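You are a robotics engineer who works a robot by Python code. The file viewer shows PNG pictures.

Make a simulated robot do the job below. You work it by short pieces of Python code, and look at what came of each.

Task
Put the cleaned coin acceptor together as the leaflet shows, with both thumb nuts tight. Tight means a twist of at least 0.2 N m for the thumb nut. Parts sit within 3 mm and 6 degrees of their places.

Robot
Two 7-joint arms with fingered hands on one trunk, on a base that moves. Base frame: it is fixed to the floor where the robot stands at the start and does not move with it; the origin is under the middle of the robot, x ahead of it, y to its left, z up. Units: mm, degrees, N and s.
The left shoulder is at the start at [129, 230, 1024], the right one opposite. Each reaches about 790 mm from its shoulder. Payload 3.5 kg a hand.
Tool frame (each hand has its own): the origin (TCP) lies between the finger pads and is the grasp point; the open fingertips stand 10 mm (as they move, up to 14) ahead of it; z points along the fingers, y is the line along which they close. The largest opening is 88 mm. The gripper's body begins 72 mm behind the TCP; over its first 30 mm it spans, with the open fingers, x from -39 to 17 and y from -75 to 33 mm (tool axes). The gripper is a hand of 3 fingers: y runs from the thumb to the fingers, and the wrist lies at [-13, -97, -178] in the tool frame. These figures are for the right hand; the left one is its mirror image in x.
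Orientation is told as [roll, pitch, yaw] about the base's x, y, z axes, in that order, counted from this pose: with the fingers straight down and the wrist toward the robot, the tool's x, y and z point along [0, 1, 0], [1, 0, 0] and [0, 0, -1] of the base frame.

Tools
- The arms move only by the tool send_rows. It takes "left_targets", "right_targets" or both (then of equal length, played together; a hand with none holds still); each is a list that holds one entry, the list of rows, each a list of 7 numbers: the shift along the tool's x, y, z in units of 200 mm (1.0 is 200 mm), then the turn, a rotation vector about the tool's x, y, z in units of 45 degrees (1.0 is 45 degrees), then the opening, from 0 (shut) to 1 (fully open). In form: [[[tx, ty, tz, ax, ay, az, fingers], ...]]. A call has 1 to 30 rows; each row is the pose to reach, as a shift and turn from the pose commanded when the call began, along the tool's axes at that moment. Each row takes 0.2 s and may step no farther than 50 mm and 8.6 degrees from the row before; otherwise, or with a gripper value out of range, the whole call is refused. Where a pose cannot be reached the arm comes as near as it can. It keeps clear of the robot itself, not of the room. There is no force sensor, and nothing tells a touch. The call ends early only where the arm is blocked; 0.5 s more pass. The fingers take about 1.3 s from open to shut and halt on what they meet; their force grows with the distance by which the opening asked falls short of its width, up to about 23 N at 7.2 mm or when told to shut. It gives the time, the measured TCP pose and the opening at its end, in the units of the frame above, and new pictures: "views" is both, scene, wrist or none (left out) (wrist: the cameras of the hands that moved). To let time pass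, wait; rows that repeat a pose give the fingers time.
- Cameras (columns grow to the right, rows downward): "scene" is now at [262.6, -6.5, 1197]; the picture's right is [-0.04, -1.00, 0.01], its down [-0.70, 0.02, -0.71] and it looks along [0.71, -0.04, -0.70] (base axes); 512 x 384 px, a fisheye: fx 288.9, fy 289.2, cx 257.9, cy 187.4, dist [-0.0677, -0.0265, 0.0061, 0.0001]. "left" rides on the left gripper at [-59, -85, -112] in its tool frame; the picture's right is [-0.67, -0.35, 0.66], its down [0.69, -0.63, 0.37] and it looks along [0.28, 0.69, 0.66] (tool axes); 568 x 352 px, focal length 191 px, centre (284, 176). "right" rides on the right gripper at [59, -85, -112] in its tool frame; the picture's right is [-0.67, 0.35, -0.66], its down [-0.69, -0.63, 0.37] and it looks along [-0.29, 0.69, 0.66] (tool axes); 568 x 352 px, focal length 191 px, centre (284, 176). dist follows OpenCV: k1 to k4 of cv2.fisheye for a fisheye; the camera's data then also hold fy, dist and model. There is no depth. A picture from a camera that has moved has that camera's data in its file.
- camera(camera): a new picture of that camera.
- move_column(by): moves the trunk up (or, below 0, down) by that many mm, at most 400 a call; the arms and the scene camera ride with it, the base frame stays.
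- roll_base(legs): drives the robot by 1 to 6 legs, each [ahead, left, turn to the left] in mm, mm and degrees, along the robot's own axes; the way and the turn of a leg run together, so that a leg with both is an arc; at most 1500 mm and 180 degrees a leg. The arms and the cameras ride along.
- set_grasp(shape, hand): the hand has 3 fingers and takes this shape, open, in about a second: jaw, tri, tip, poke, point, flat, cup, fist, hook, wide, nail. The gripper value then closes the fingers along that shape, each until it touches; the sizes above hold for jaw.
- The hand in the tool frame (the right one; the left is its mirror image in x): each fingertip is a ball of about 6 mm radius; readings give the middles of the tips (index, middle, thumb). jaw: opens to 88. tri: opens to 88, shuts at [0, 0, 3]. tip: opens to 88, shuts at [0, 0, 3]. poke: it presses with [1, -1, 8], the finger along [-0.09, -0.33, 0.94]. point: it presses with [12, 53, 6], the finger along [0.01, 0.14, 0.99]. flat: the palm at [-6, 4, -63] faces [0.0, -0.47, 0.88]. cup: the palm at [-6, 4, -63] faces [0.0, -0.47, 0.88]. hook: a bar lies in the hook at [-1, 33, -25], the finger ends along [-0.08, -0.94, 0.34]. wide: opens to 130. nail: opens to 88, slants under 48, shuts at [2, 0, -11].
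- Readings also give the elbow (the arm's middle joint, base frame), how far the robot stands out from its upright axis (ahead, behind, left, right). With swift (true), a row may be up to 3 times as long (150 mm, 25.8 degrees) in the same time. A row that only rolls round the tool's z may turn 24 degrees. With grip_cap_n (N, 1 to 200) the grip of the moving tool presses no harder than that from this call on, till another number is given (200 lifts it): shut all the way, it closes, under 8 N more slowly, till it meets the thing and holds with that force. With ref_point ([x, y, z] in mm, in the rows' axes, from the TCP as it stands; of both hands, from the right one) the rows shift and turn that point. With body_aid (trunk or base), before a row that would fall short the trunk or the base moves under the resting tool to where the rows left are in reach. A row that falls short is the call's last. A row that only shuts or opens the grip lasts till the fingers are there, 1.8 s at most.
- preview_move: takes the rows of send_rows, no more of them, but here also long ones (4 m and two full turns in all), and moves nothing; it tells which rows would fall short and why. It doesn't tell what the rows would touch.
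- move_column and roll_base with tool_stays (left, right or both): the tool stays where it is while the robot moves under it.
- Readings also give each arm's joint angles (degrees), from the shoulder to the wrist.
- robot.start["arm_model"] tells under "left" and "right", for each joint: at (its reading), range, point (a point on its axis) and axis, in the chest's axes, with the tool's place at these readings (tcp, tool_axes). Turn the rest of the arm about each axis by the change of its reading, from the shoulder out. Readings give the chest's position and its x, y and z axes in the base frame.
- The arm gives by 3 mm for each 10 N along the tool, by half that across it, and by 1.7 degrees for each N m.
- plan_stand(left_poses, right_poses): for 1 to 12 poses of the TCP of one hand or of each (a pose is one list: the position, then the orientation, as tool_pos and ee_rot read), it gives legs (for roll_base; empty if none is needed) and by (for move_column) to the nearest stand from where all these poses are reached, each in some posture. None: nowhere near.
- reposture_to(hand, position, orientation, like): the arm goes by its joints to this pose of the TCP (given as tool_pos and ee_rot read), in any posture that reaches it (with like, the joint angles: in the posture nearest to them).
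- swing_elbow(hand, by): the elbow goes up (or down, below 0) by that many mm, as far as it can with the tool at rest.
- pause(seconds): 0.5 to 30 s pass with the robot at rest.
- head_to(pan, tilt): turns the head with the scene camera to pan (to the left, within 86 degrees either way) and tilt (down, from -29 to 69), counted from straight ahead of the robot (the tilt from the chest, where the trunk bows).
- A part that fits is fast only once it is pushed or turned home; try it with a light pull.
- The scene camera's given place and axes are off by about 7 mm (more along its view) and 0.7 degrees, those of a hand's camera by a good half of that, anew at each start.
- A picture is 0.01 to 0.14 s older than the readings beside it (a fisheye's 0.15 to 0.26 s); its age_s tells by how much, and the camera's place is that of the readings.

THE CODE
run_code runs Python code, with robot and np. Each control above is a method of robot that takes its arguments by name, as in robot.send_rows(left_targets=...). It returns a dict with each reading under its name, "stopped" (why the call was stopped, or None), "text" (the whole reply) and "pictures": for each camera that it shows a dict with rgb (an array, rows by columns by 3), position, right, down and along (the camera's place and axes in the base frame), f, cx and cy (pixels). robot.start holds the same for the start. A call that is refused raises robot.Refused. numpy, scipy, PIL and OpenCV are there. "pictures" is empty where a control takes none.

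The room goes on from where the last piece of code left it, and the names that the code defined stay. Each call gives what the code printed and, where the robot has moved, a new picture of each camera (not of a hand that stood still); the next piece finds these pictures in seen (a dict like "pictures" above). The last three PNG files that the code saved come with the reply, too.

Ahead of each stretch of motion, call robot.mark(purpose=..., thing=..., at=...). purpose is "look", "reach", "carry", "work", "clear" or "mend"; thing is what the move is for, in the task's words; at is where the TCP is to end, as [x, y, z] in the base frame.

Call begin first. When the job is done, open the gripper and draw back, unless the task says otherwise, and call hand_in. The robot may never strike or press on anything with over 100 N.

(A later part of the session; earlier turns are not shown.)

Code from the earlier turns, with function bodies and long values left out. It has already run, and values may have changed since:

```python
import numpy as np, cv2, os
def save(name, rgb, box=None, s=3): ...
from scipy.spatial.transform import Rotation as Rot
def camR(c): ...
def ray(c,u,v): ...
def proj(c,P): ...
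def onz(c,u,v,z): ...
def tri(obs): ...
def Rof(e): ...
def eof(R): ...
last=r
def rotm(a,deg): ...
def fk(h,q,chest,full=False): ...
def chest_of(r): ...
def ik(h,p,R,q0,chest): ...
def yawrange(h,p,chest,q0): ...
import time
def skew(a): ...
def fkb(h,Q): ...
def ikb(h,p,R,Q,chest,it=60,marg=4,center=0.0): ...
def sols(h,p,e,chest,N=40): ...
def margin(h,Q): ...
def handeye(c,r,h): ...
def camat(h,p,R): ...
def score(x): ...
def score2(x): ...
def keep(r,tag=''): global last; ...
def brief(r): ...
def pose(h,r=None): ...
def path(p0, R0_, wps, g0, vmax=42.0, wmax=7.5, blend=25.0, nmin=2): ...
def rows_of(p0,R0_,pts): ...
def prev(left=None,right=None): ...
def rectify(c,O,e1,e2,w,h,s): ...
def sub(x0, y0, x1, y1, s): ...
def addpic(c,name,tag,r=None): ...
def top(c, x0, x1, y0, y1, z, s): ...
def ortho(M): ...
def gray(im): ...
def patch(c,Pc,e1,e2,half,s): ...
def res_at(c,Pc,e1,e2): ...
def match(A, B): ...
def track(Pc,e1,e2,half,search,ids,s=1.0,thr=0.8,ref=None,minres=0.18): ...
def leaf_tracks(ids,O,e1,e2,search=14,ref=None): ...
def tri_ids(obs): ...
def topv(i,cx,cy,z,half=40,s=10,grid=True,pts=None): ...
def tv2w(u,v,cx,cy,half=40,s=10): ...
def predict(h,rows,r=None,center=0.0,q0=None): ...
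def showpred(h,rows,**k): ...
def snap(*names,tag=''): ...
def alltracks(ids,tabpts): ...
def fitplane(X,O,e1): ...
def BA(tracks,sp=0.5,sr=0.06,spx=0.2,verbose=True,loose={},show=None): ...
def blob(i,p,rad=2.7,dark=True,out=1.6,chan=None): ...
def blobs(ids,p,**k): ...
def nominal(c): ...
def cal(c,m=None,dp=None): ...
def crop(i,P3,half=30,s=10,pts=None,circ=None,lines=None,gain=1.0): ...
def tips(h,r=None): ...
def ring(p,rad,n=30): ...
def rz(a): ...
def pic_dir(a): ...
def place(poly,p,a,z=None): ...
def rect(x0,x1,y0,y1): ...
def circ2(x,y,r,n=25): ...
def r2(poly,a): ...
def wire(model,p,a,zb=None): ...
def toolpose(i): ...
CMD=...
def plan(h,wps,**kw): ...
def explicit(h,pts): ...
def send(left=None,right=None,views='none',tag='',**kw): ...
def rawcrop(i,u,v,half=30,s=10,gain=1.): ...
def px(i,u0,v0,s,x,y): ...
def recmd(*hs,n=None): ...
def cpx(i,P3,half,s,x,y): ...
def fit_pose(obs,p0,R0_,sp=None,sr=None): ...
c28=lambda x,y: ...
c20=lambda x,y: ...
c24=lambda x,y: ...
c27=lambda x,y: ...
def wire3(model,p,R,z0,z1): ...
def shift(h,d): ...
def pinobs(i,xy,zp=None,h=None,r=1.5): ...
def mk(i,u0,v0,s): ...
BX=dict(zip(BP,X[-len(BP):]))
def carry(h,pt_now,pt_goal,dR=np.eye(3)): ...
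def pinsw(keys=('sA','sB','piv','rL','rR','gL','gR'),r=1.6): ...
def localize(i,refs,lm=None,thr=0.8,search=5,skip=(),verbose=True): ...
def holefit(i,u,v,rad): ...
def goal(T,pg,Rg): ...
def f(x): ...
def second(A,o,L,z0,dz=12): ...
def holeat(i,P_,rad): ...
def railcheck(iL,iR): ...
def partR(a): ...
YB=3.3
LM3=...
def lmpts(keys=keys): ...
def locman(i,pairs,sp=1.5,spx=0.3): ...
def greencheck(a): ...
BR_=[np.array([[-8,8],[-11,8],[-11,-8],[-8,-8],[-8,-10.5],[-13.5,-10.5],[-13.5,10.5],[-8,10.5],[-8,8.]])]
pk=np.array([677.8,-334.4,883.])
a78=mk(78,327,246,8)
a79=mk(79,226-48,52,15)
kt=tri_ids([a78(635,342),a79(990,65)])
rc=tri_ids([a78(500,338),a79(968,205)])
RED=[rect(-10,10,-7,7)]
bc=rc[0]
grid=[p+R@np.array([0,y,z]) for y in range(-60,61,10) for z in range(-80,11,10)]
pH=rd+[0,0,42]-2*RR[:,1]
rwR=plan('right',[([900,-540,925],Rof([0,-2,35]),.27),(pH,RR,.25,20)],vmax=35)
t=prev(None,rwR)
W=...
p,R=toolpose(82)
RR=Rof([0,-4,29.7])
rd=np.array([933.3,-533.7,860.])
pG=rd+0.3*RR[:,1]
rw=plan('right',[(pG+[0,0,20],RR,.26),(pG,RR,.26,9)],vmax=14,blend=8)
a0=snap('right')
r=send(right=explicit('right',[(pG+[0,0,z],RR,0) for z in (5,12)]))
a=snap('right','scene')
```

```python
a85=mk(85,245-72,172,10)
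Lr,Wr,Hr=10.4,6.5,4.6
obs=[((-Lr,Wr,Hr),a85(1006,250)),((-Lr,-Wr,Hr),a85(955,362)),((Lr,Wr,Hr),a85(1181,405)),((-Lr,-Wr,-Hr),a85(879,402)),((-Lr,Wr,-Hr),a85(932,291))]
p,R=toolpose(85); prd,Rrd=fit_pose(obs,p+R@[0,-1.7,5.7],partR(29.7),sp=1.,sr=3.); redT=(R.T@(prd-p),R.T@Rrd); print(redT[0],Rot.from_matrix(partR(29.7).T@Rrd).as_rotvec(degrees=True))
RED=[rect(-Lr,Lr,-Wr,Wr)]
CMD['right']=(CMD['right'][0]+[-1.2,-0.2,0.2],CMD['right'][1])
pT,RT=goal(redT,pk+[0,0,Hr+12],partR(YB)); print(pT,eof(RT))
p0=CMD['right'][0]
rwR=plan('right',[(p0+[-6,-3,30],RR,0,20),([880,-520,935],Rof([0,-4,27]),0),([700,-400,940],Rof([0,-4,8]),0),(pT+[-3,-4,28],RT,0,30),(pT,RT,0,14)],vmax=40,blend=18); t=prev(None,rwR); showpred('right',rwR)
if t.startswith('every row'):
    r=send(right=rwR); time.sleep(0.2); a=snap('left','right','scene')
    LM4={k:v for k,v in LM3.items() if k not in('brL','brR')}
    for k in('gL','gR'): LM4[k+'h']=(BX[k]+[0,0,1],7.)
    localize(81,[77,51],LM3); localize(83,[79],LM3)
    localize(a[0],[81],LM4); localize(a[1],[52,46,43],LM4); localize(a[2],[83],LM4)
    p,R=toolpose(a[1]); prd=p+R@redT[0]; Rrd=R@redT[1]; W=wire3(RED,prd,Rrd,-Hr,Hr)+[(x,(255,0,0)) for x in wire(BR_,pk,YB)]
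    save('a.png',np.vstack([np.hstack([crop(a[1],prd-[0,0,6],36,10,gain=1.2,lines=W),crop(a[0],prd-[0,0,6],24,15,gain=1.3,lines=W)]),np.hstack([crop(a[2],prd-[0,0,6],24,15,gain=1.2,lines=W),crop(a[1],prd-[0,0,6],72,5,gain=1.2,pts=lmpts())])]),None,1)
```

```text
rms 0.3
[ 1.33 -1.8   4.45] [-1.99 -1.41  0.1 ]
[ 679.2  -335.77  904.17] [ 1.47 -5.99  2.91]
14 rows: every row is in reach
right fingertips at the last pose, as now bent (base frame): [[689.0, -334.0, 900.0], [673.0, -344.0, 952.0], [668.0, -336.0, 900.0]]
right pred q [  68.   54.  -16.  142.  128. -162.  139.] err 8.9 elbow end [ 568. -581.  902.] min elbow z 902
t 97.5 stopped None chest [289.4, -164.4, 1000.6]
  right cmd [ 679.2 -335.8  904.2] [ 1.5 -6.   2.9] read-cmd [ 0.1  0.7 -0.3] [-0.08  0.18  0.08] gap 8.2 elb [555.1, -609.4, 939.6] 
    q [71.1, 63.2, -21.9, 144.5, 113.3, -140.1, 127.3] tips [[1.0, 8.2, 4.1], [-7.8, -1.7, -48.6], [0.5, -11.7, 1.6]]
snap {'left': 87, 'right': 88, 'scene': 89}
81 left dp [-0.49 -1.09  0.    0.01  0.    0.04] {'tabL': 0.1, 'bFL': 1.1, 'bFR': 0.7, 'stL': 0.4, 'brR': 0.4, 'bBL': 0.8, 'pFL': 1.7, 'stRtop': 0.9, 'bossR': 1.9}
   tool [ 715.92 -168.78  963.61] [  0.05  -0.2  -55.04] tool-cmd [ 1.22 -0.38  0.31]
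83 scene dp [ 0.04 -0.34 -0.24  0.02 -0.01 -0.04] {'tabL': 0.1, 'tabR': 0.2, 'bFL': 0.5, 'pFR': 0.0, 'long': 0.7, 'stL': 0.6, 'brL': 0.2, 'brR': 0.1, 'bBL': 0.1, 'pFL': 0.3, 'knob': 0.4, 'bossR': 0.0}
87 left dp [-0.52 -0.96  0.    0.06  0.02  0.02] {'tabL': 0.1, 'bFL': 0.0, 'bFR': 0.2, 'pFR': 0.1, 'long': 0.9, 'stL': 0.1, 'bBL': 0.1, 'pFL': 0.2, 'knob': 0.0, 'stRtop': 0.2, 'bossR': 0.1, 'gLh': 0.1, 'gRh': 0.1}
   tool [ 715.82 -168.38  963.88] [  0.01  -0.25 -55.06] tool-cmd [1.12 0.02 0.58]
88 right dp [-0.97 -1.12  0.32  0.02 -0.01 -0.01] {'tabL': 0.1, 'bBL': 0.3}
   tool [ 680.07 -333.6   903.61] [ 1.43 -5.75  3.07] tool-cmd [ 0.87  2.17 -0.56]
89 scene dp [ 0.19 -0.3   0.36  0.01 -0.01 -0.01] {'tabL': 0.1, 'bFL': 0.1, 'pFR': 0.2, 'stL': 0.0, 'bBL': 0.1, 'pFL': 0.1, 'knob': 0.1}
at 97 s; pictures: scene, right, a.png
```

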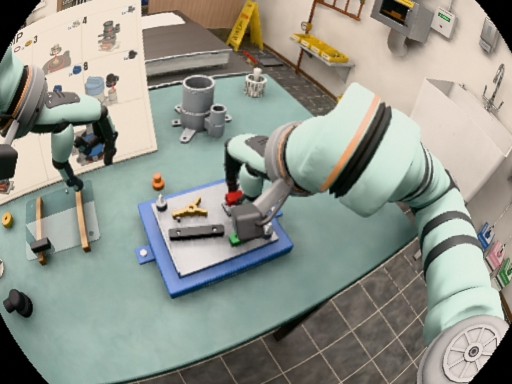

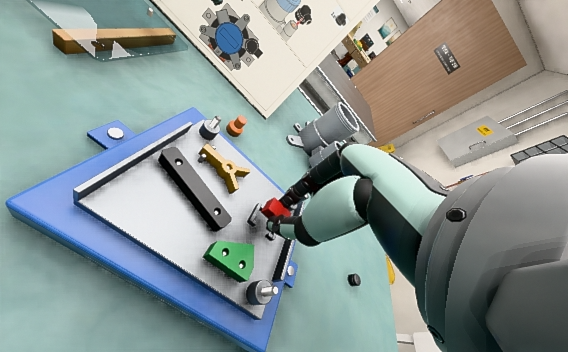

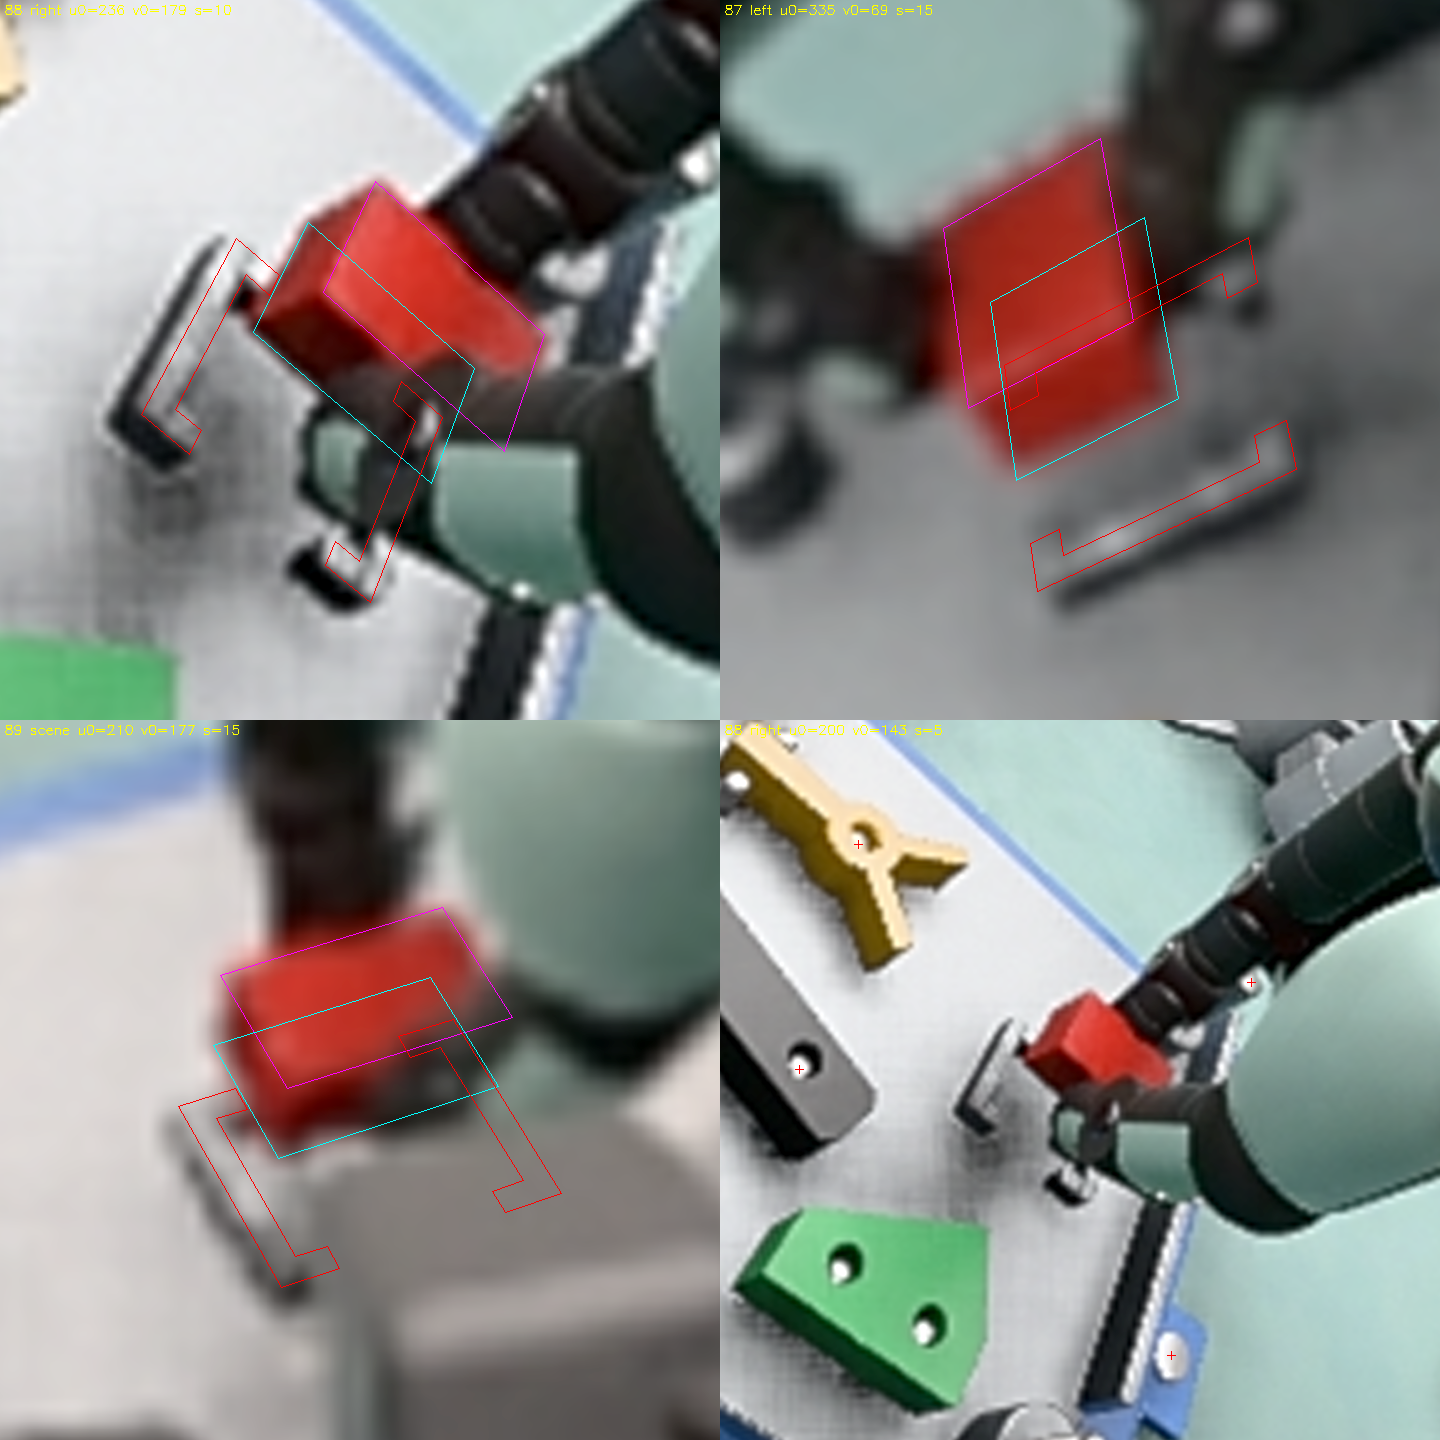

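```python
def sweep(h,p,chest,zmin=960):
    sg=1 if h=='right' else -1
    Q,PP=sols(h,p,[0,0,sg*50],chest,40)
    k=[j for j in np.argsort(-margin(h,Q)) if Q[j,0]>0 and 1020<PP[j,3,2]<1120]
    if not k: return None
    out=[]
    for d in(-1,1):
        q=Q[k[0]][None]; y=sg*50; ez=[]
        while abs(y)<230:
            q2,e,PP_=ikb(h,p,Rof([0,0,y+d*10]),q,chest,it=10,marg=6)
            if e[0]>0.5: break
            q=q2; y+=d*10; ez.append(PP_[0,3,2])
        out.append((y,round(min(ez)) if ez else None))
    return out
c0=chest_of(last)
for sx in (30,70,110,150):
    c=(c0[0]+[sx-211.5,0,0],c0[1])
    print(sx,'R/stR',sweep('right',[627,-355,900],c),'R/stL',sweep('right',[709,-243,900],c),'L/stL',sweep('left',[709,-243,900],c),'L/stR',sweep('left',[627,-355,900],c))
```

```text
30 R/stR [(-80, 1039), (110, 993)] R/stL [(-80, 1033), (100, 1012)] L/stL [(-80, 1034), (30, 1063)] L/stR [(-90, 1040), (20, 1089)]
70 R/stR [(-80, 1038), (110, 995)] R/stL [(-80, 1033), (130, 1006)] L/stL [(-100, 1018), (50, 1051)] L/stR [(-110, 1021), (40, 1062)]
110 R/stR [(-70, 1078), (110, 1003)] R/stL [(-80, 1038), (120, 1004)] L/stL [(-120, 1012), (60, 1059)] L/stR [(-130, 1020), (50, 1084)]
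150 R/stR [(30, 1082), (110, 1014)] R/stL [(-70, 1067), (120, 1020)] L/stL [(-150, 994), (60, 1040)] L/stR [(-150, 1005), (50, 1081)]
at 97 s; pictures: none, as the robot has not moved
```

```python
r=keep(robot.roll_base(legs=[[-108,0,0]],tool_stays='both'),'roll6'); brief(r); recmd(); time.sleep(0.3); a=snap('left','right','scene')
W=[(x,(255,0,0)) for x in wire(BR_,pk,YB)]
keys=('stR','long','tabR','pFR','stL','rR','rL','piv','sB','gL','gR')
save('a.png',crop(a[1],[665,-305,885],80,9,pts=lmpts(keys),lines=W),None,1)
```

```text
t 100.8 stopped stopped in leg 1: the robot was blocked (the scanner: something stands in an arm's way); the commanded pose is now the measured one base [183.0, -162.6, 0.6] chest [260.7, -165.2, 1000.9]
  left [717.8, -167.4, 964.1] [0.0, -0.2, -55.0] gap 32.8 q [94.4, 37.3, -33.1, 104.7, 110.5, -113.7, 59.6] elb [609.7, 143.1, 972.3]
  right [679.8, -334.8, 903.4] [1.4, -5.7, 3.0] gap 8.2 q [69.2, 58.5, -20.5, 138.9, 108.9, -141.1, 121.3] elb [531.8, -596.8, 916.1]
  pics {'scene': 90}
snap {'left': 91, 'right': 92, 'scene': 93}
at 101 s; pictures: scene, a.png
```

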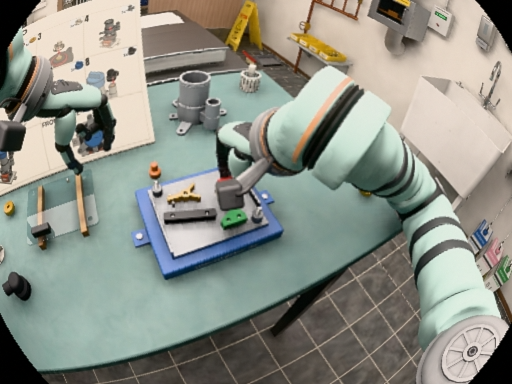

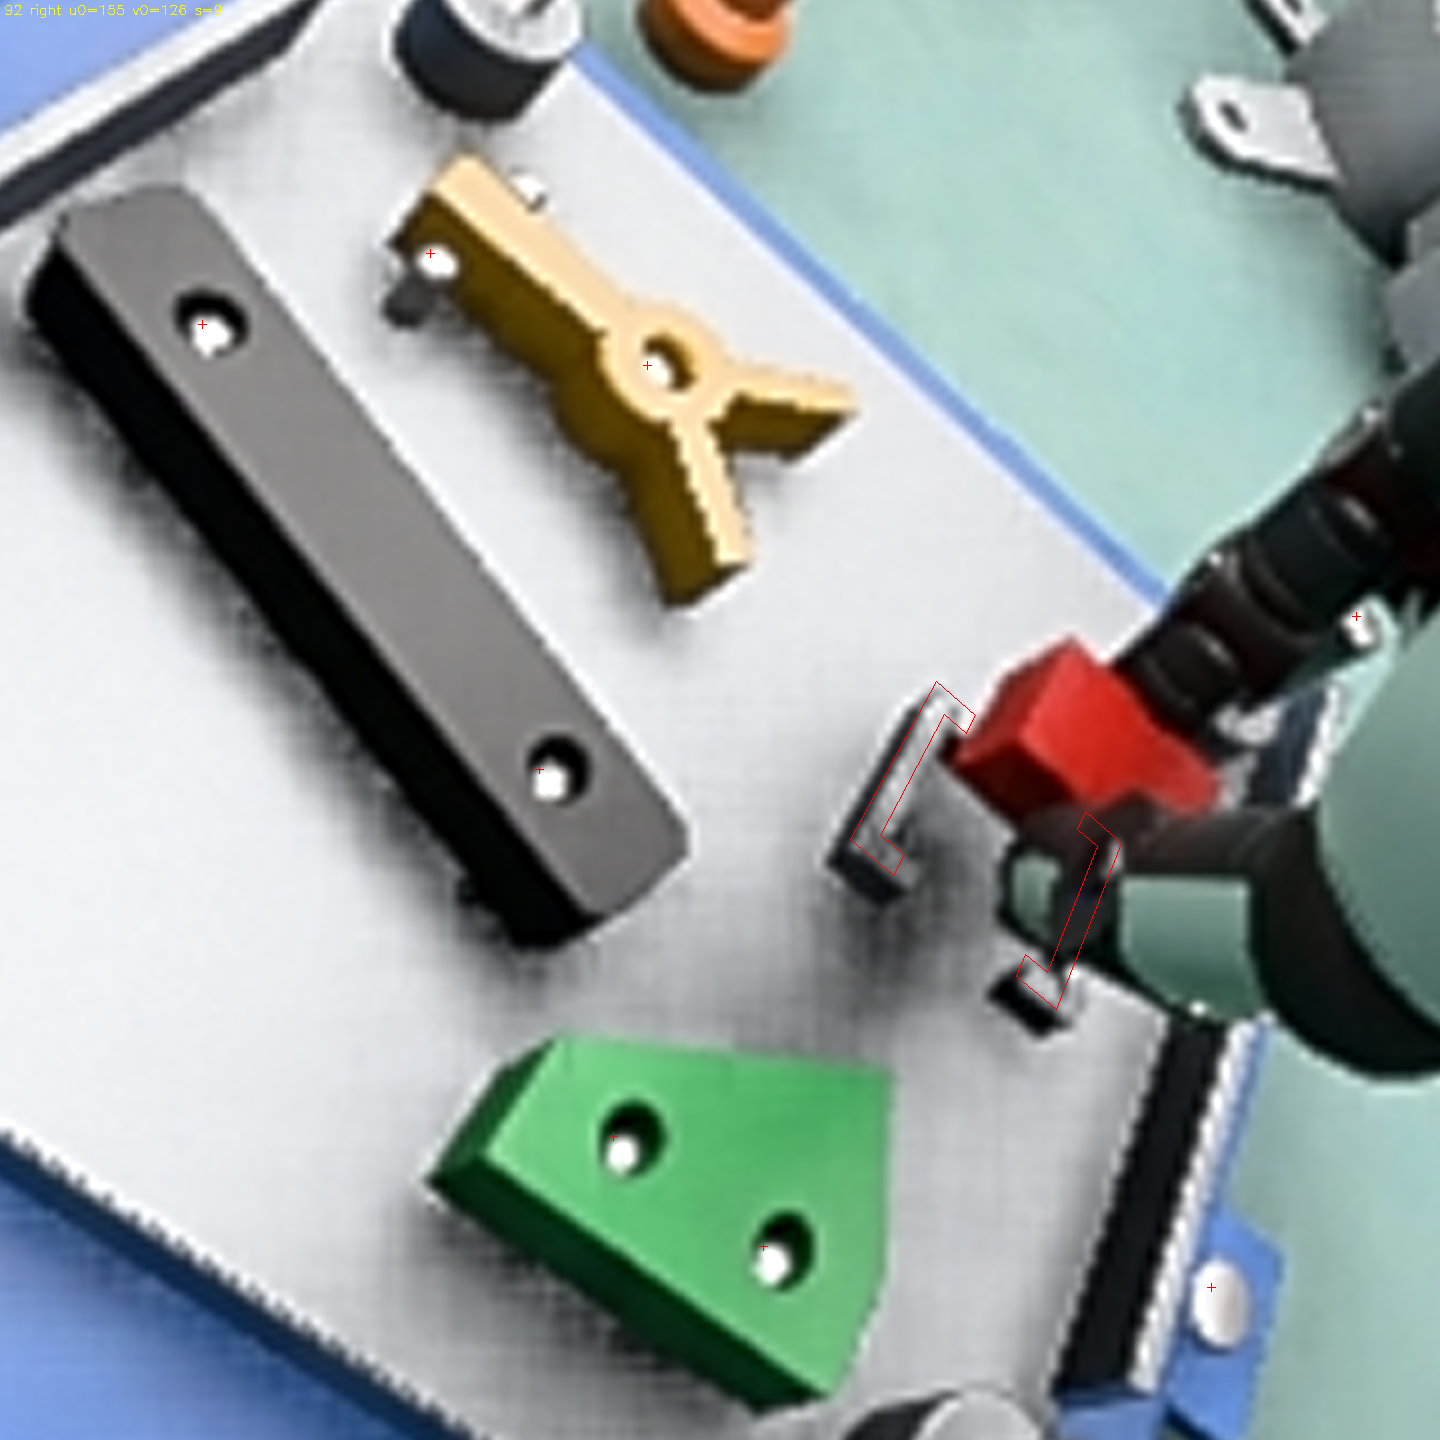

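```python
r=keep(robot.swing_elbow(hand='right',by=130)); brief(r); recmd('right'); time.sleep(0.3); a=snap('left','right','scene')
a92=mk(92,155,126,9)
locman(92,[('rL',a92(211,334)),('rR',a92(549,782)),('gL',a92(621,1154)),('gR',a92(771,1264)),('sB',a92(437,262)),('sA',a92(527,188)),('piv',a92(654,373)),('long',a92(1360,626)),('tabR',a92(1220,1303))])
LM5=dict(LM4)
for k in('rL','rR','piv'): LM5[k+'h']=(BX[k]+[0,0,1],7.)
LM5['sB']=(BX['sB'],4.)
localize(a[1],[92],LM5); localize(a[0],[87],LM5); localize(a[2],[89,79],LM5)
def redcheck(a):
    p,R=toolpose(a[1]); prd=p+R@redT[0]; Rrd=R@redT[1]; W=wire3(RED,prd,Rrd,-Hr,Hr)+[(x,(255,0,0)) for x in wire(BR_,pk,YB)]
    print('block-pocket',prd-pk,Rot.from_matrix(partR(YB).T@Rrd).as_rotvec(degrees=True))
    save('a.png',np.vstack([np.hstack([crop(a[1],prd-[0,0,5],30,12,gain=1.2,lines=W),crop(a[0],prd-[0,0,5],24,15,gain=1.3,lines=W)]),np.hstack([crop(a[2],prd-[0,0,5],24,15,gain=1.2,lines=W),crop(a[0],prd-[0,0,5],72,5,gain=1.2,pts=lmpts(keys))])]),None,1)
    return prd,Rrd
prd,Rrd=redcheck(a)
```

```text
t 102.1 stopped None base [183.0, -162.6, 0.6] chest [263.6, -164.3, 997.6]
  left [718.3, -167.6, 964.1] [0.0, -0.2, -55.0] gap 32.8 q [95.4, 37.6, -33.1, 104.7, 111.2, -114.0, 60.1] elb [610.8, 145.4, 973.3]
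  right [680.3, -334.9, 904.6] [1.3, -5.7, 3.0] gap 8.0 q [96.3, 81.7, -55.0, 140.4, 96.5, -101.8, 113.2] elb [501.3, -636.6, 1053.9]
  pics {}
snap {'left': 94, 'right': 95, 'scene': 96}
92 [-0.95 -0.86  0.9   0.02  0.   -0.02] [0.4 0.3 0.1 0.1 0.1 0.5 0.1 0.6 0.4]
   tool [ 680.79 -333.66  902.6 ] [ 1.35 -5.7   3.05] tool-cmd [ 0.49  1.24 -2.  ]
95 right dp [-1.68 -0.26  1.47  0.03 -0.03  0.01] {'tabL': 0.2, 'tabR': 0.1, 'pFR': 0.1, 'long': 0.1, 'stL': 0.0, 'bBL': 0.1, 'pFL': 0.0, 'knob': 0.0, 'stRtop': 0.1, 'bossR': 0.0, 'gLh': 0.1, 'gRh': 0.1, 'rLh': 0.2, 'rRh': 0.1, 'pivh': 0.1, 'sB': 0.2}
   tool [ 681.13 -333.74  902.53] [ 1.33 -5.69  3.05] tool-cmd [ 0.83  1.16 -2.07]
94 left dp [ 0.7  -0.68 -0.18 -0.    0.01 -0.03] {'tabL': 0.0, 'tabR': 0.8, 'bFL': 0.2, 'bFR': 0.0, 'pFR': 0.2, 'stL': 0.0, 'bBL': 0.2, 'pFL': 0.2, 'knob': 0.0, 'stRtop': 0.3, 'bossR': 0.1, 'gLh': 0.1, 'gRh': 0.4, 'rLh': 0.2, 'rRh': 0.0, 'pivh': 0.1, 'sB': 0.2}
   tool [ 717.31 -168.24  963.84] [ -0.06  -0.21 -55.06] tool-cmd [-0.49 -0.84 -0.26]
96 scene dp [-0.22  0.44 -0.48  0.03  0.01  0.01] {'tabL': 0.1, 'tabR': 0.4, 'bFL': 0.4, 'pFR': 0.2, 'stL': 0.2, 'bBL': 0.2, 'pFL': 0.2, 'knob': 0.2, 'stRtop': 0.3, 'bossR': 0.1, 'gLh': 0.4, 'gRh': 0.3, 'rLh': 0.1, 'rRh': 0.2, 'pivh': 0.2, 'sB': 0.1}
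block-pocket [ 1.9   2.01 14.96] [-0.3  -0.14  0.12]
at 102 s; pictures: scene, a.png
```

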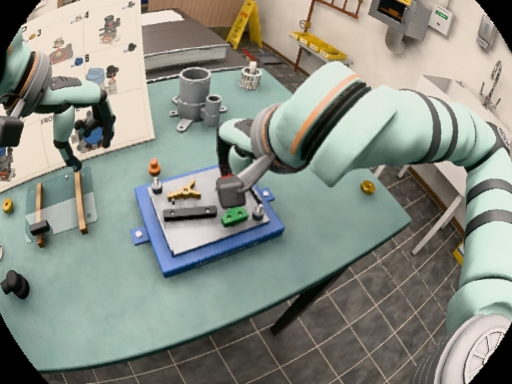

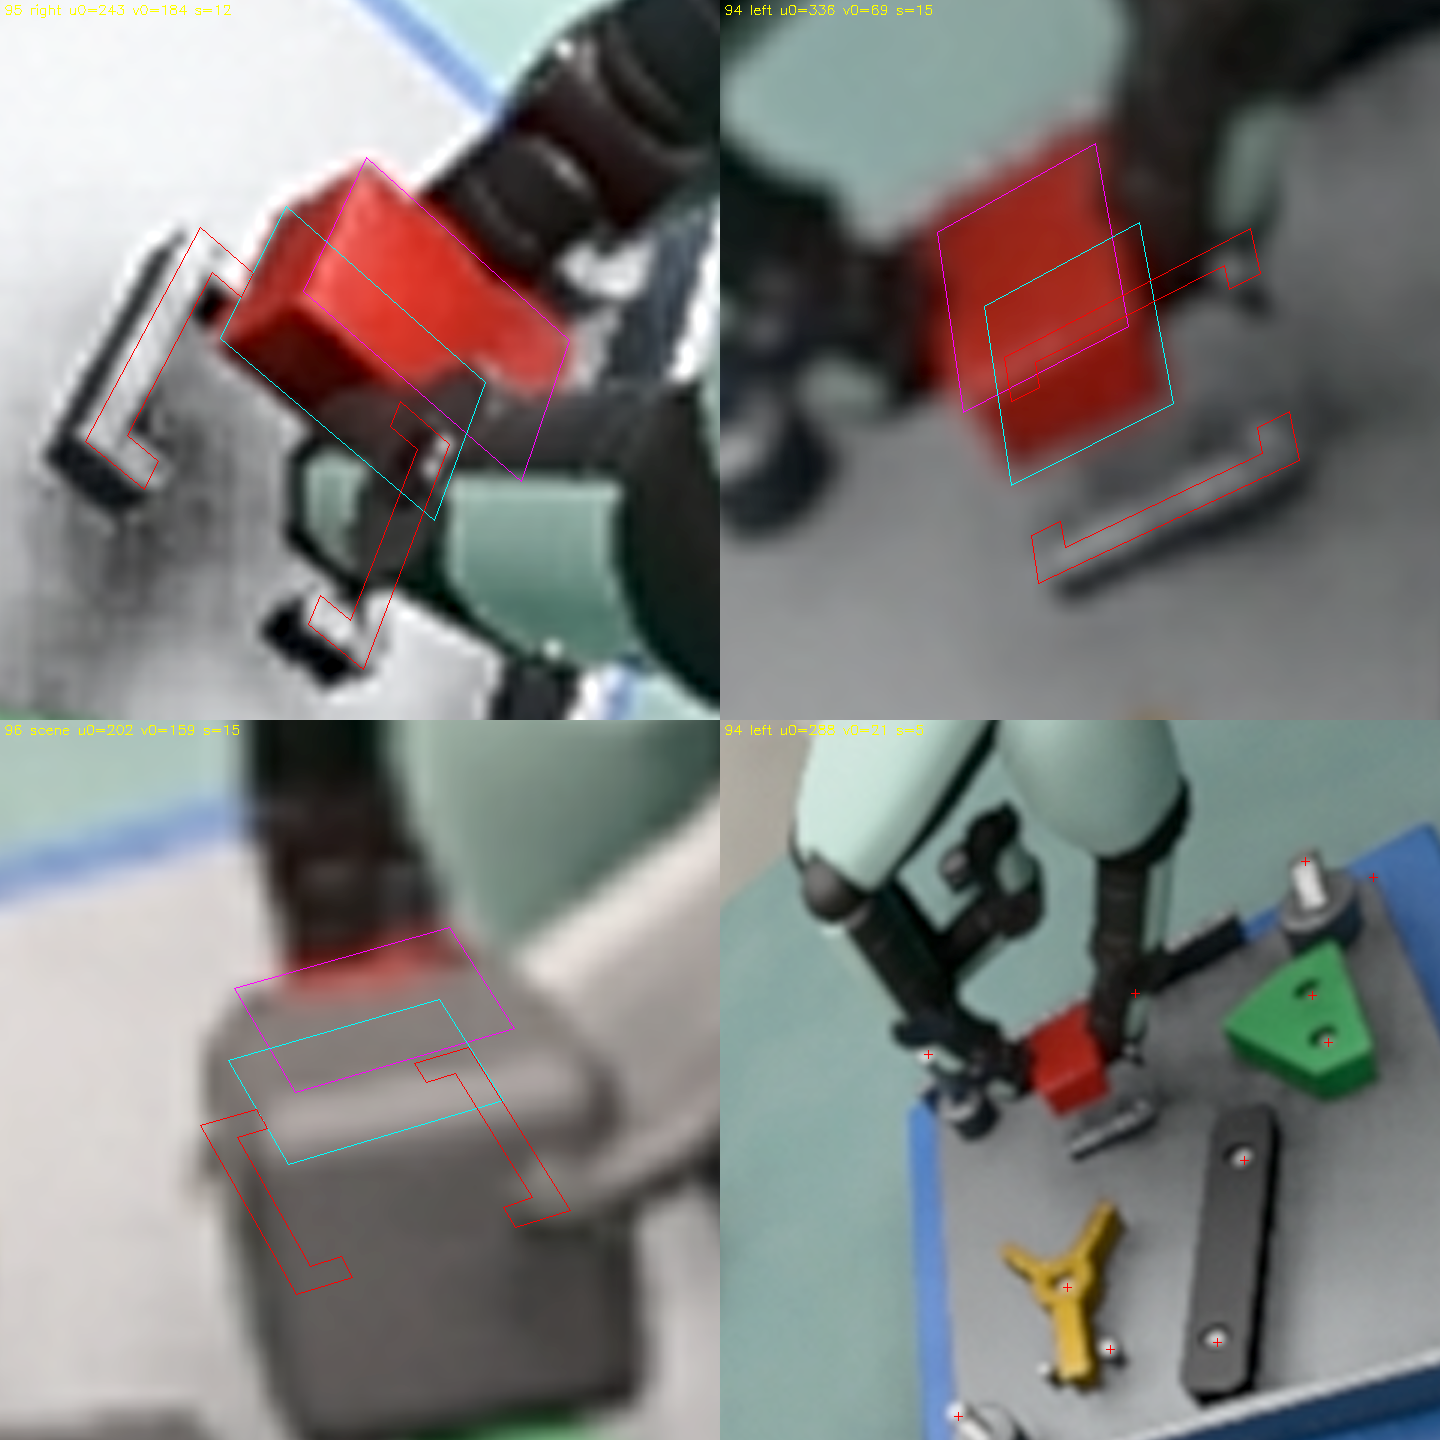

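```python
a94=mk(94,336-48,69,15); a95=mk(95,243,184,12)
obs=[((-Lr,Wr,Hr),a95(364,160)),((-Lr,-Wr,Hr),a95(303,292)),((Lr,Wr,Hr),a95(574,345)),((-Lr,-Wr,-Hr),a95(213,341)),((-Lr,Wr,-Hr),a95(277,207)),
     ((Lr,-Wr,Hr),a94(1098,123)),((Lr,Wr,Hr),a94(927,213)),((-Lr,Wr,-Hr),a94(1008,468)),((-Lr,-Wr,-Hr),a94(1172,390))]
prd2,Rrd2=fit_pose(obs,prd,Rrd,sp=2.,sr=2.); print(prd2-prd,Rot.from_matrix(partR(YB).T@Rrd2).as_rotvec(degrees=True))
p,R=toolpose(95); CMD['right']=(p,CMD['right'][1]); redT=(R.T@(prd2-p),R.T@Rrd2); print(redT[0])
pT,RT=carry('right',prd2,pk+[0,0,Hr+1.8],rz(-Rot.from_matrix(partR(YB).T@Rrd2).as_rotvec(degrees=True)[2]))
r=send(right=explicit('right',[(pT+[0,0,4],RT,0),(pT,RT,0)])); time.sleep(0.2); a=snap('left','right','scene')
localize(a[1],[92],LM5); localize(a[0],[94],LM5); localize(a[2],[96],LM5)
prd,Rrd=redcheck(a)
```

```text
rms 0.39
[-0.86  0.25  1.11] [-0.22 -1.59  0.02]
[ 1.65 -2.53  3.27]
t 102.7 stopped None chest [262.1, -164.3, 998.0]
  right cmd [ 680.1 -336.   892.9] [ 1.3 -5.7  3. ] read-cmd [-1.4 -1.6  2. ] [ 0.1  -0.09  0.03] gap 8.0 elb [498.3, -637.6, 1047.9] 
    q [94.3, 82.2, -55.1, 141.2, 94.1, -100.6, 113.0] tips [[1.0, 8.2, 4.1], [-7.8, -1.7, -48.6], [-0.9, -11.9, 1.8]]
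snap {'left': 97, 'right': 98, 'scene': 99}
98 right dp [-1.11 -0.24  1.47  0.04 -0.01  0.03] {'tabL': 0.1, 'tabR': 0.2, 'pFR': 0.1, 'stL': 0.0, 'bBL': 0.1, 'pFL': 0.6, 'knob': 0.1, 'stRtop': 0.1, 'bossR': 0.1, 'gLh': 0.1, 'gRh': 0.0, 'rLh': 0.0, 'rRh': 0.0, 'pivh': 0.1, 'sB': 0.4}
   tool [ 679.69 -336.74  893.38] [ 1.41 -5.78  3.08] tool-cmd [-0.4  -0.74  0.52]
97 left dp [ 0.8  -0.88 -0.21 -0.01 -0.01  0.01] {'tabL': 0.0, 'bFL': 0.0, 'bFR': 0.1, 'pFR': 0.1, 'stL': 0.1, 'bBL': 0.1, 'pFL': 0.0, 'knob': 0.0, 'bossR': 0.1, 'gLh': 0.2, 'gRh': 0.5, 'rLh': 0.3, 'rRh': 0.1, 'pivh': 0.1, 'sB': 0.1}
   tool [ 716.62 -168.3   964.11] [ -0.02  -0.21 -55.07] tool-cmd [-1.18 -0.9   0.01]
99 scene dp [-0.27 -0.37  0.59 -0.01 -0.01  0.02] {'tabL': 0.0, 'tabR': 0.3, 'bFL': 0.1, 'pFR': 0.2, 'stL': 0.2, 'bBL': 0.1, 'pFL': 0.2, 'knob': 0.0, 'stRtop': 0.4, 'bossR': 0.1, 'rLh': 0.1, 'rRh': 0.4, 'pivh': 0.3, 'sB': 0.3}
block-pocket [-0.4  -0.73  6.91] [-0.12 -1.52  0.06]
at 103 s; pictures: scene, right, a.png
```

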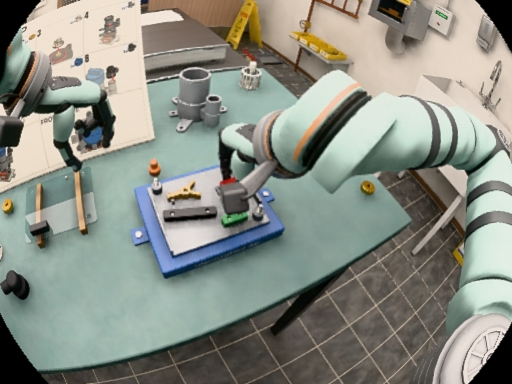

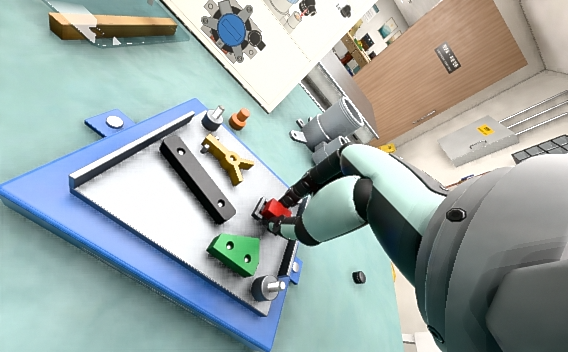

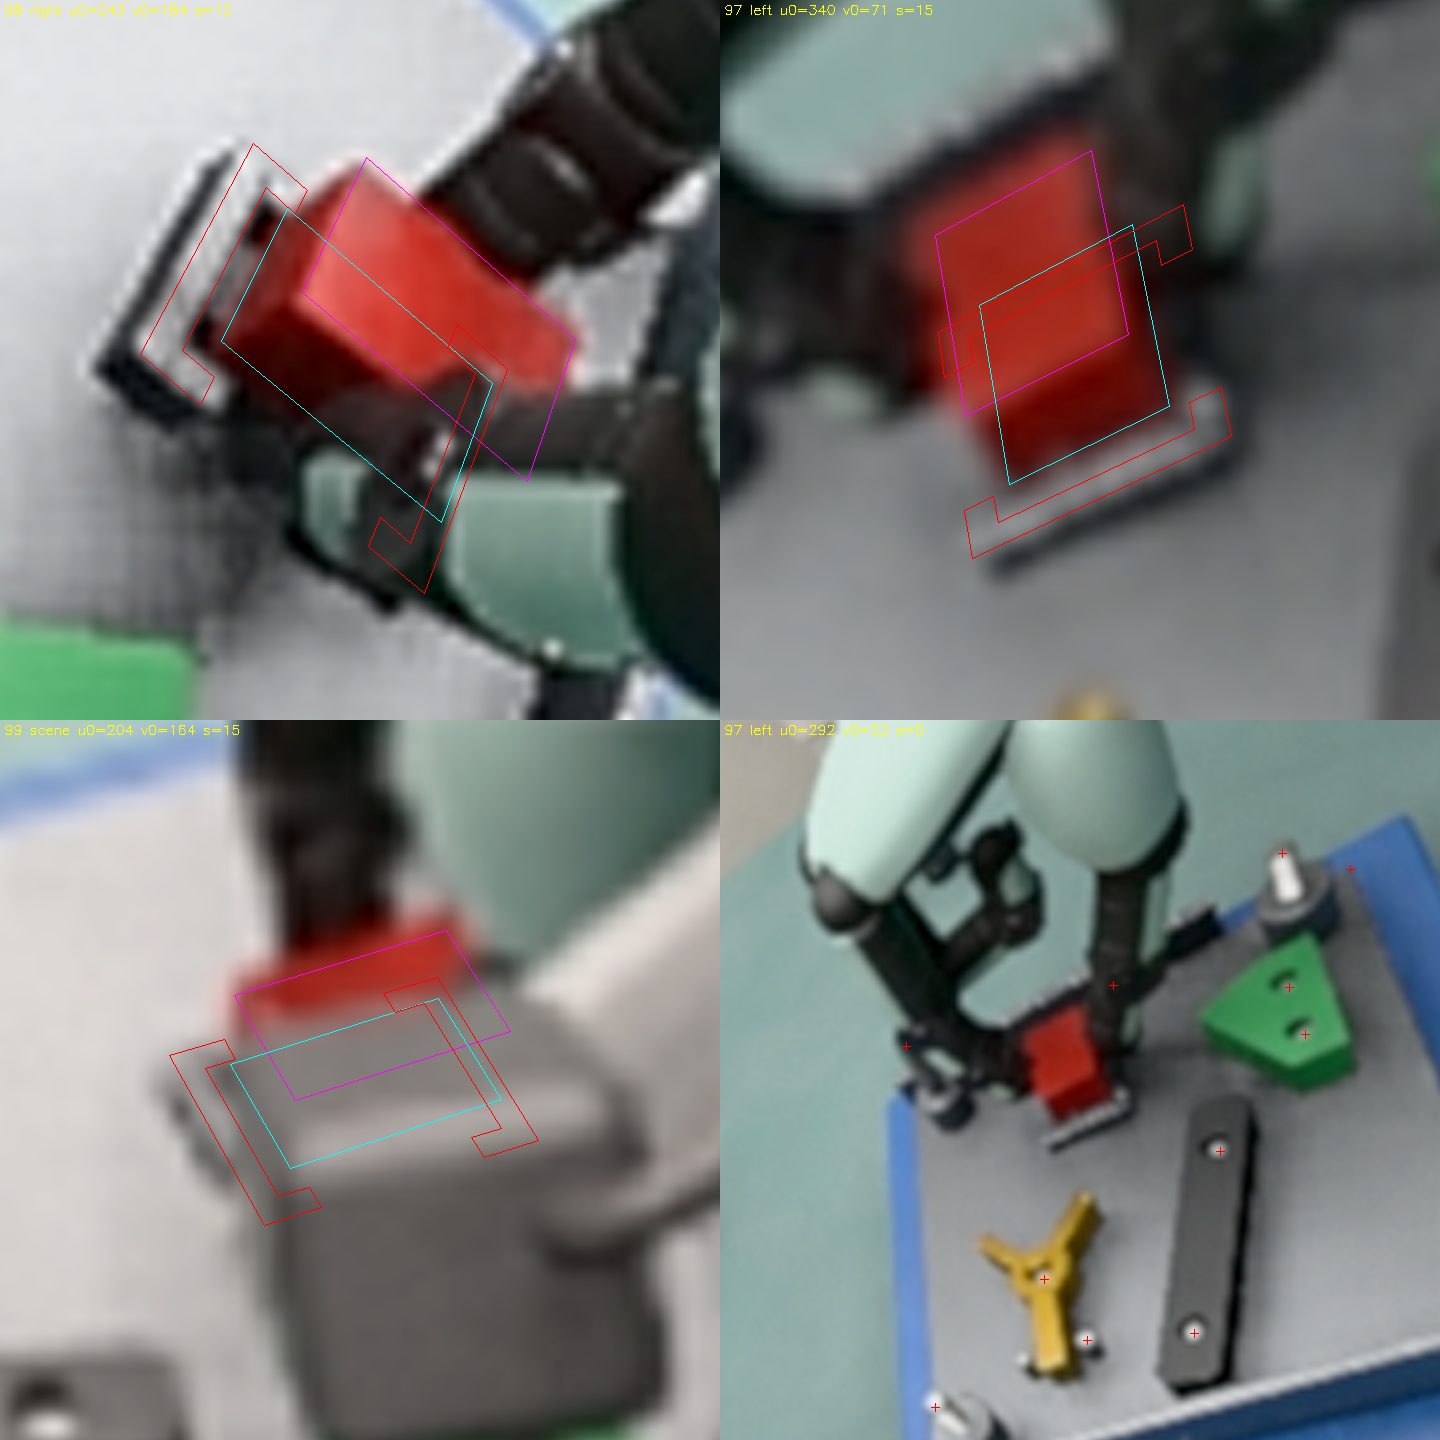

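```python
p0,RT=CMD['right']; pT=p0+[0.3,0.85,0]
r=send(right=explicit('right',[(pT-[0,0,0.5],RT,0),(pT-[0,0,3.2],RT,0),(pT-[0,0,6.2],RT,0)])); time.sleep(0.2); a=snap('left','right','scene')
localize(a[1],[98],LM5); localize(a[0],[94],LM5); localize(a[2],[96],LM5)
prd,Rrd=redcheck(a)
```

```text
t 103.6 stopped None chest [261.4, -164.4, 997.1]
  right cmd [ 680.4 -335.2  886.7] [ 1.3 -5.7  3. ] read-cmd [-2.   0.3  4.9] [ 0.01 -0.2   0.02] gap 9.7 elb [500.8, -638.7, 1044.5] 
    q [93.7, 81.7, -55.5, 141.2, 93.0, -100.6, 113.4] tips [[1.5, 9.5, 2.6], [-7.8, -1.7, -48.6], [-0.9, -11.9, 1.8]]
snap {'left': 100, 'right': 101, 'scene': 102}
101 right dp [-0.56  0.42  1.96  0.06 -0.03  0.01] {'tabL': 0.0, 'tabR': 0.8, 'pFR': 0.0, 'stL': 0.1, 'bBL': 0.1, 'pFL': 0.1, 'knob': 0.1, 'stRtop': 0.1, 'bossR': 0.2, 'gLh': 0.1, 'gRh': 0.1, 'rLh': 0.0, 'rRh': 0.0, 'pivh': 0.1, 'sB': 0.0}
   tool [ 679.68 -335.07  889.73] [ 1.36 -5.9   3.07] tool-cmd [-0.71  0.08  3.07]
100 left dp [-0.01 -0.56  0.54  0.    0.   -0.01] {'tabL': 0.1, 'bFL': 0.1, 'bFR': 0.1, 'pFR': 0.1, 'stL': 0.1, 'bBL': 0.0, 'pFL': 0.2, 'knob': 0.1, 'stRtop': 0.3, 'bossR': 0.1, 'gLh': 0.3, 'gRh': 0.6, 'rLh': 0.3, 'rRh': 0.1, 'pivh': 0.1, 'sB': 0.1}
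   tool [ 715.99 -167.77  964.31] [  0.02  -0.27 -55.06] tool-cmd [-1.81 -0.37  0.21]
102 scene dp [-0.24 -0.35  0.74 -0.01  0.01  0.03] {'tabL': 0.1, 'tabR': 0.3, 'bFL': 0.0, 'pFR': 0.1, 'stL': 0.1, 'bBL': 0.1, 'pFL': 0.2, 'knob': 0.0, 'stRtop': 0.4, 'bossR': 0.1, 'rLh': 0.1, 'rRh': 0.3, 'pivh': 0.2, 'sB': 0.1}
block-pocket [-0.4   0.93  3.26] [-0.   -1.56  0.04]
at 104 s; pictures: scene, right, a.png
```

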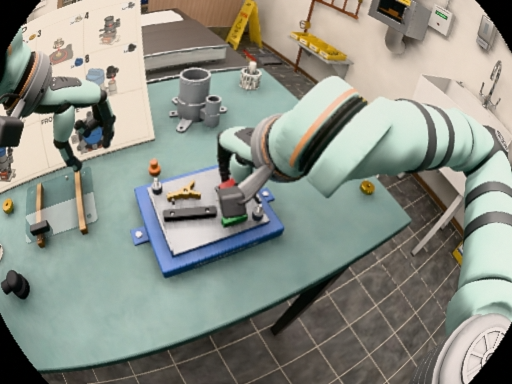

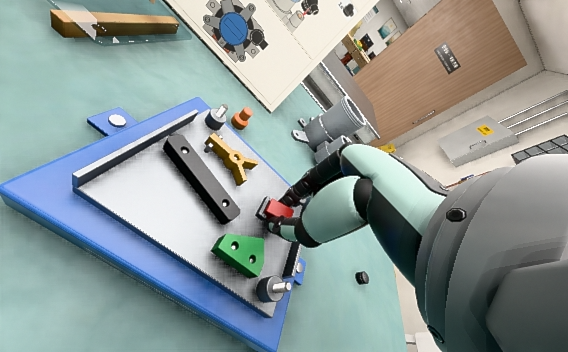

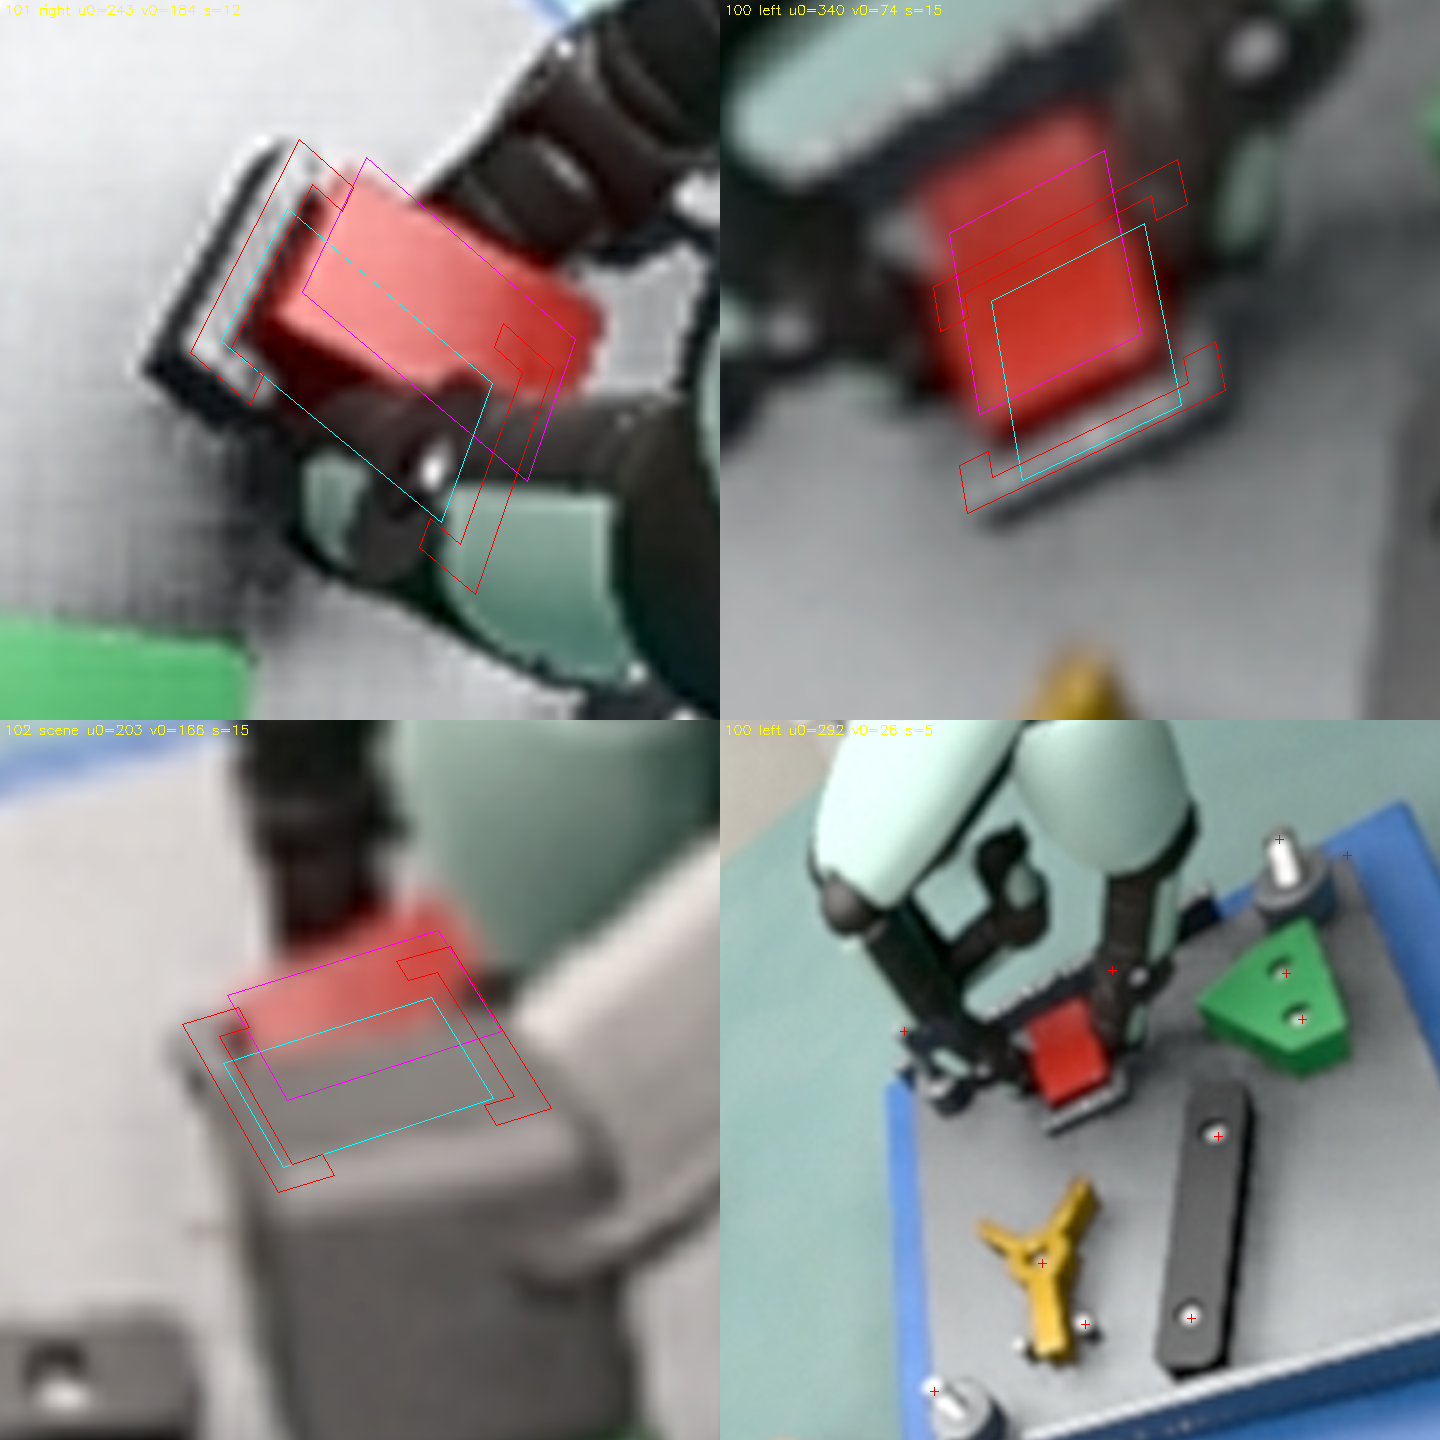

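```python
robot.mark(purpose="mend",thing="red block",at=[680,-333.6,887])
p0,RT=CMD['right']
r=send(right=explicit('right',[(p0+[0,0.5,2.5],RT,0),(p0+[-0.1,1.7,2.5],RT,0),(p0+[-0.1,1.7,1],RT,0),(p0+[-0.1,1.3,-0.3],RT,0)])); time.sleep(0.2); a=snap('left','right','scene')
localize(a[1],[98],LM5); localize(a[0],[94],LM5); localize(a[2],[96],LM5)
prd,Rrd=redcheck(a)
```

```text
t 104.6 stopped None chest [261.7, -164.8, 997.0]
  right cmd [ 680.3 -333.9  886.4] [ 1.3 -5.7  3. ] read-cmd [-1.9 -0.2  4.3] [ 0.01 -0.2   0.02] gap 9.8 elb [500.9, -634.4, 1042.6] 
    q [93.9, 81.4, -55.6, 141.2, 93.1, -101.0, 113.7] tips [[1.5, 9.5, 2.6], [-7.8, -1.7, -48.6], [-0.9, -11.9, 1.8]]
snap {'left': 103, 'right': 104, 'scene': 105}
104 right dp [-0.13 -0.17  1.66  0.01 -0.02  0.06] {'tabL': 0.0, 'tabR': 1.0, 'pFR': 0.1, 'stL': 0.1, 'bBL': 0.1, 'pFL': 0.1, 'knob': 0.2, 'stRtop': 0.1, 'bossR': 0.2, 'gLh': 0.1, 'gRh': 0.0, 'rLh': 0.0, 'rRh': 0.1, 'pivh': 0.1, 'sB': 0.2}
   tool [ 679.75 -334.23  889.65] [ 1.34 -5.94  3.05] tool-cmd [-0.54 -0.37  3.29]
103 left dp [ 0.05 -0.62  0.64  0.01  0.01 -0.01] {'tabL': 0.1, 'bFL': 0.1, 'bFR': 0.1, 'pFR': 0.1, 'stL': 0.0, 'bBL': 0.1, 'pFL': 0.0, 'knob': 0.1, 'stRtop': 0.2, 'bossR': 0.1, 'gLh': 0.2, 'gRh': 0.5, 'rLh': 0.3, 'rRh': 0.1, 'pivh': 0.1, 'sB': 0.1}
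   tool [ 716.2  -168.19  964.23] [  0.03  -0.27 -55.06] tool-cmd [-1.6  -0.79  0.13]
105 scene dp [-0.3  -0.38  0.67 -0.    0.    0.03] {'tabL': 0.1, 'tabR': 0.4, 'bFL': 0.0, 'pFR': 0.1, 'stL': 0.2, 'bBL': 0.2, 'pFL': 0.2, 'knob': 0.1, 'stRtop': 0.5, 'bossR': 0.1, 'rLh': 0.1, 'rRh': 0.4, 'pivh': 0.2, 'sB': 0.2}
block-pocket [-0.32  1.78  3.18] [ 0.04 -1.58  0.02]
at 105 s; pictures: scene, a.png
```

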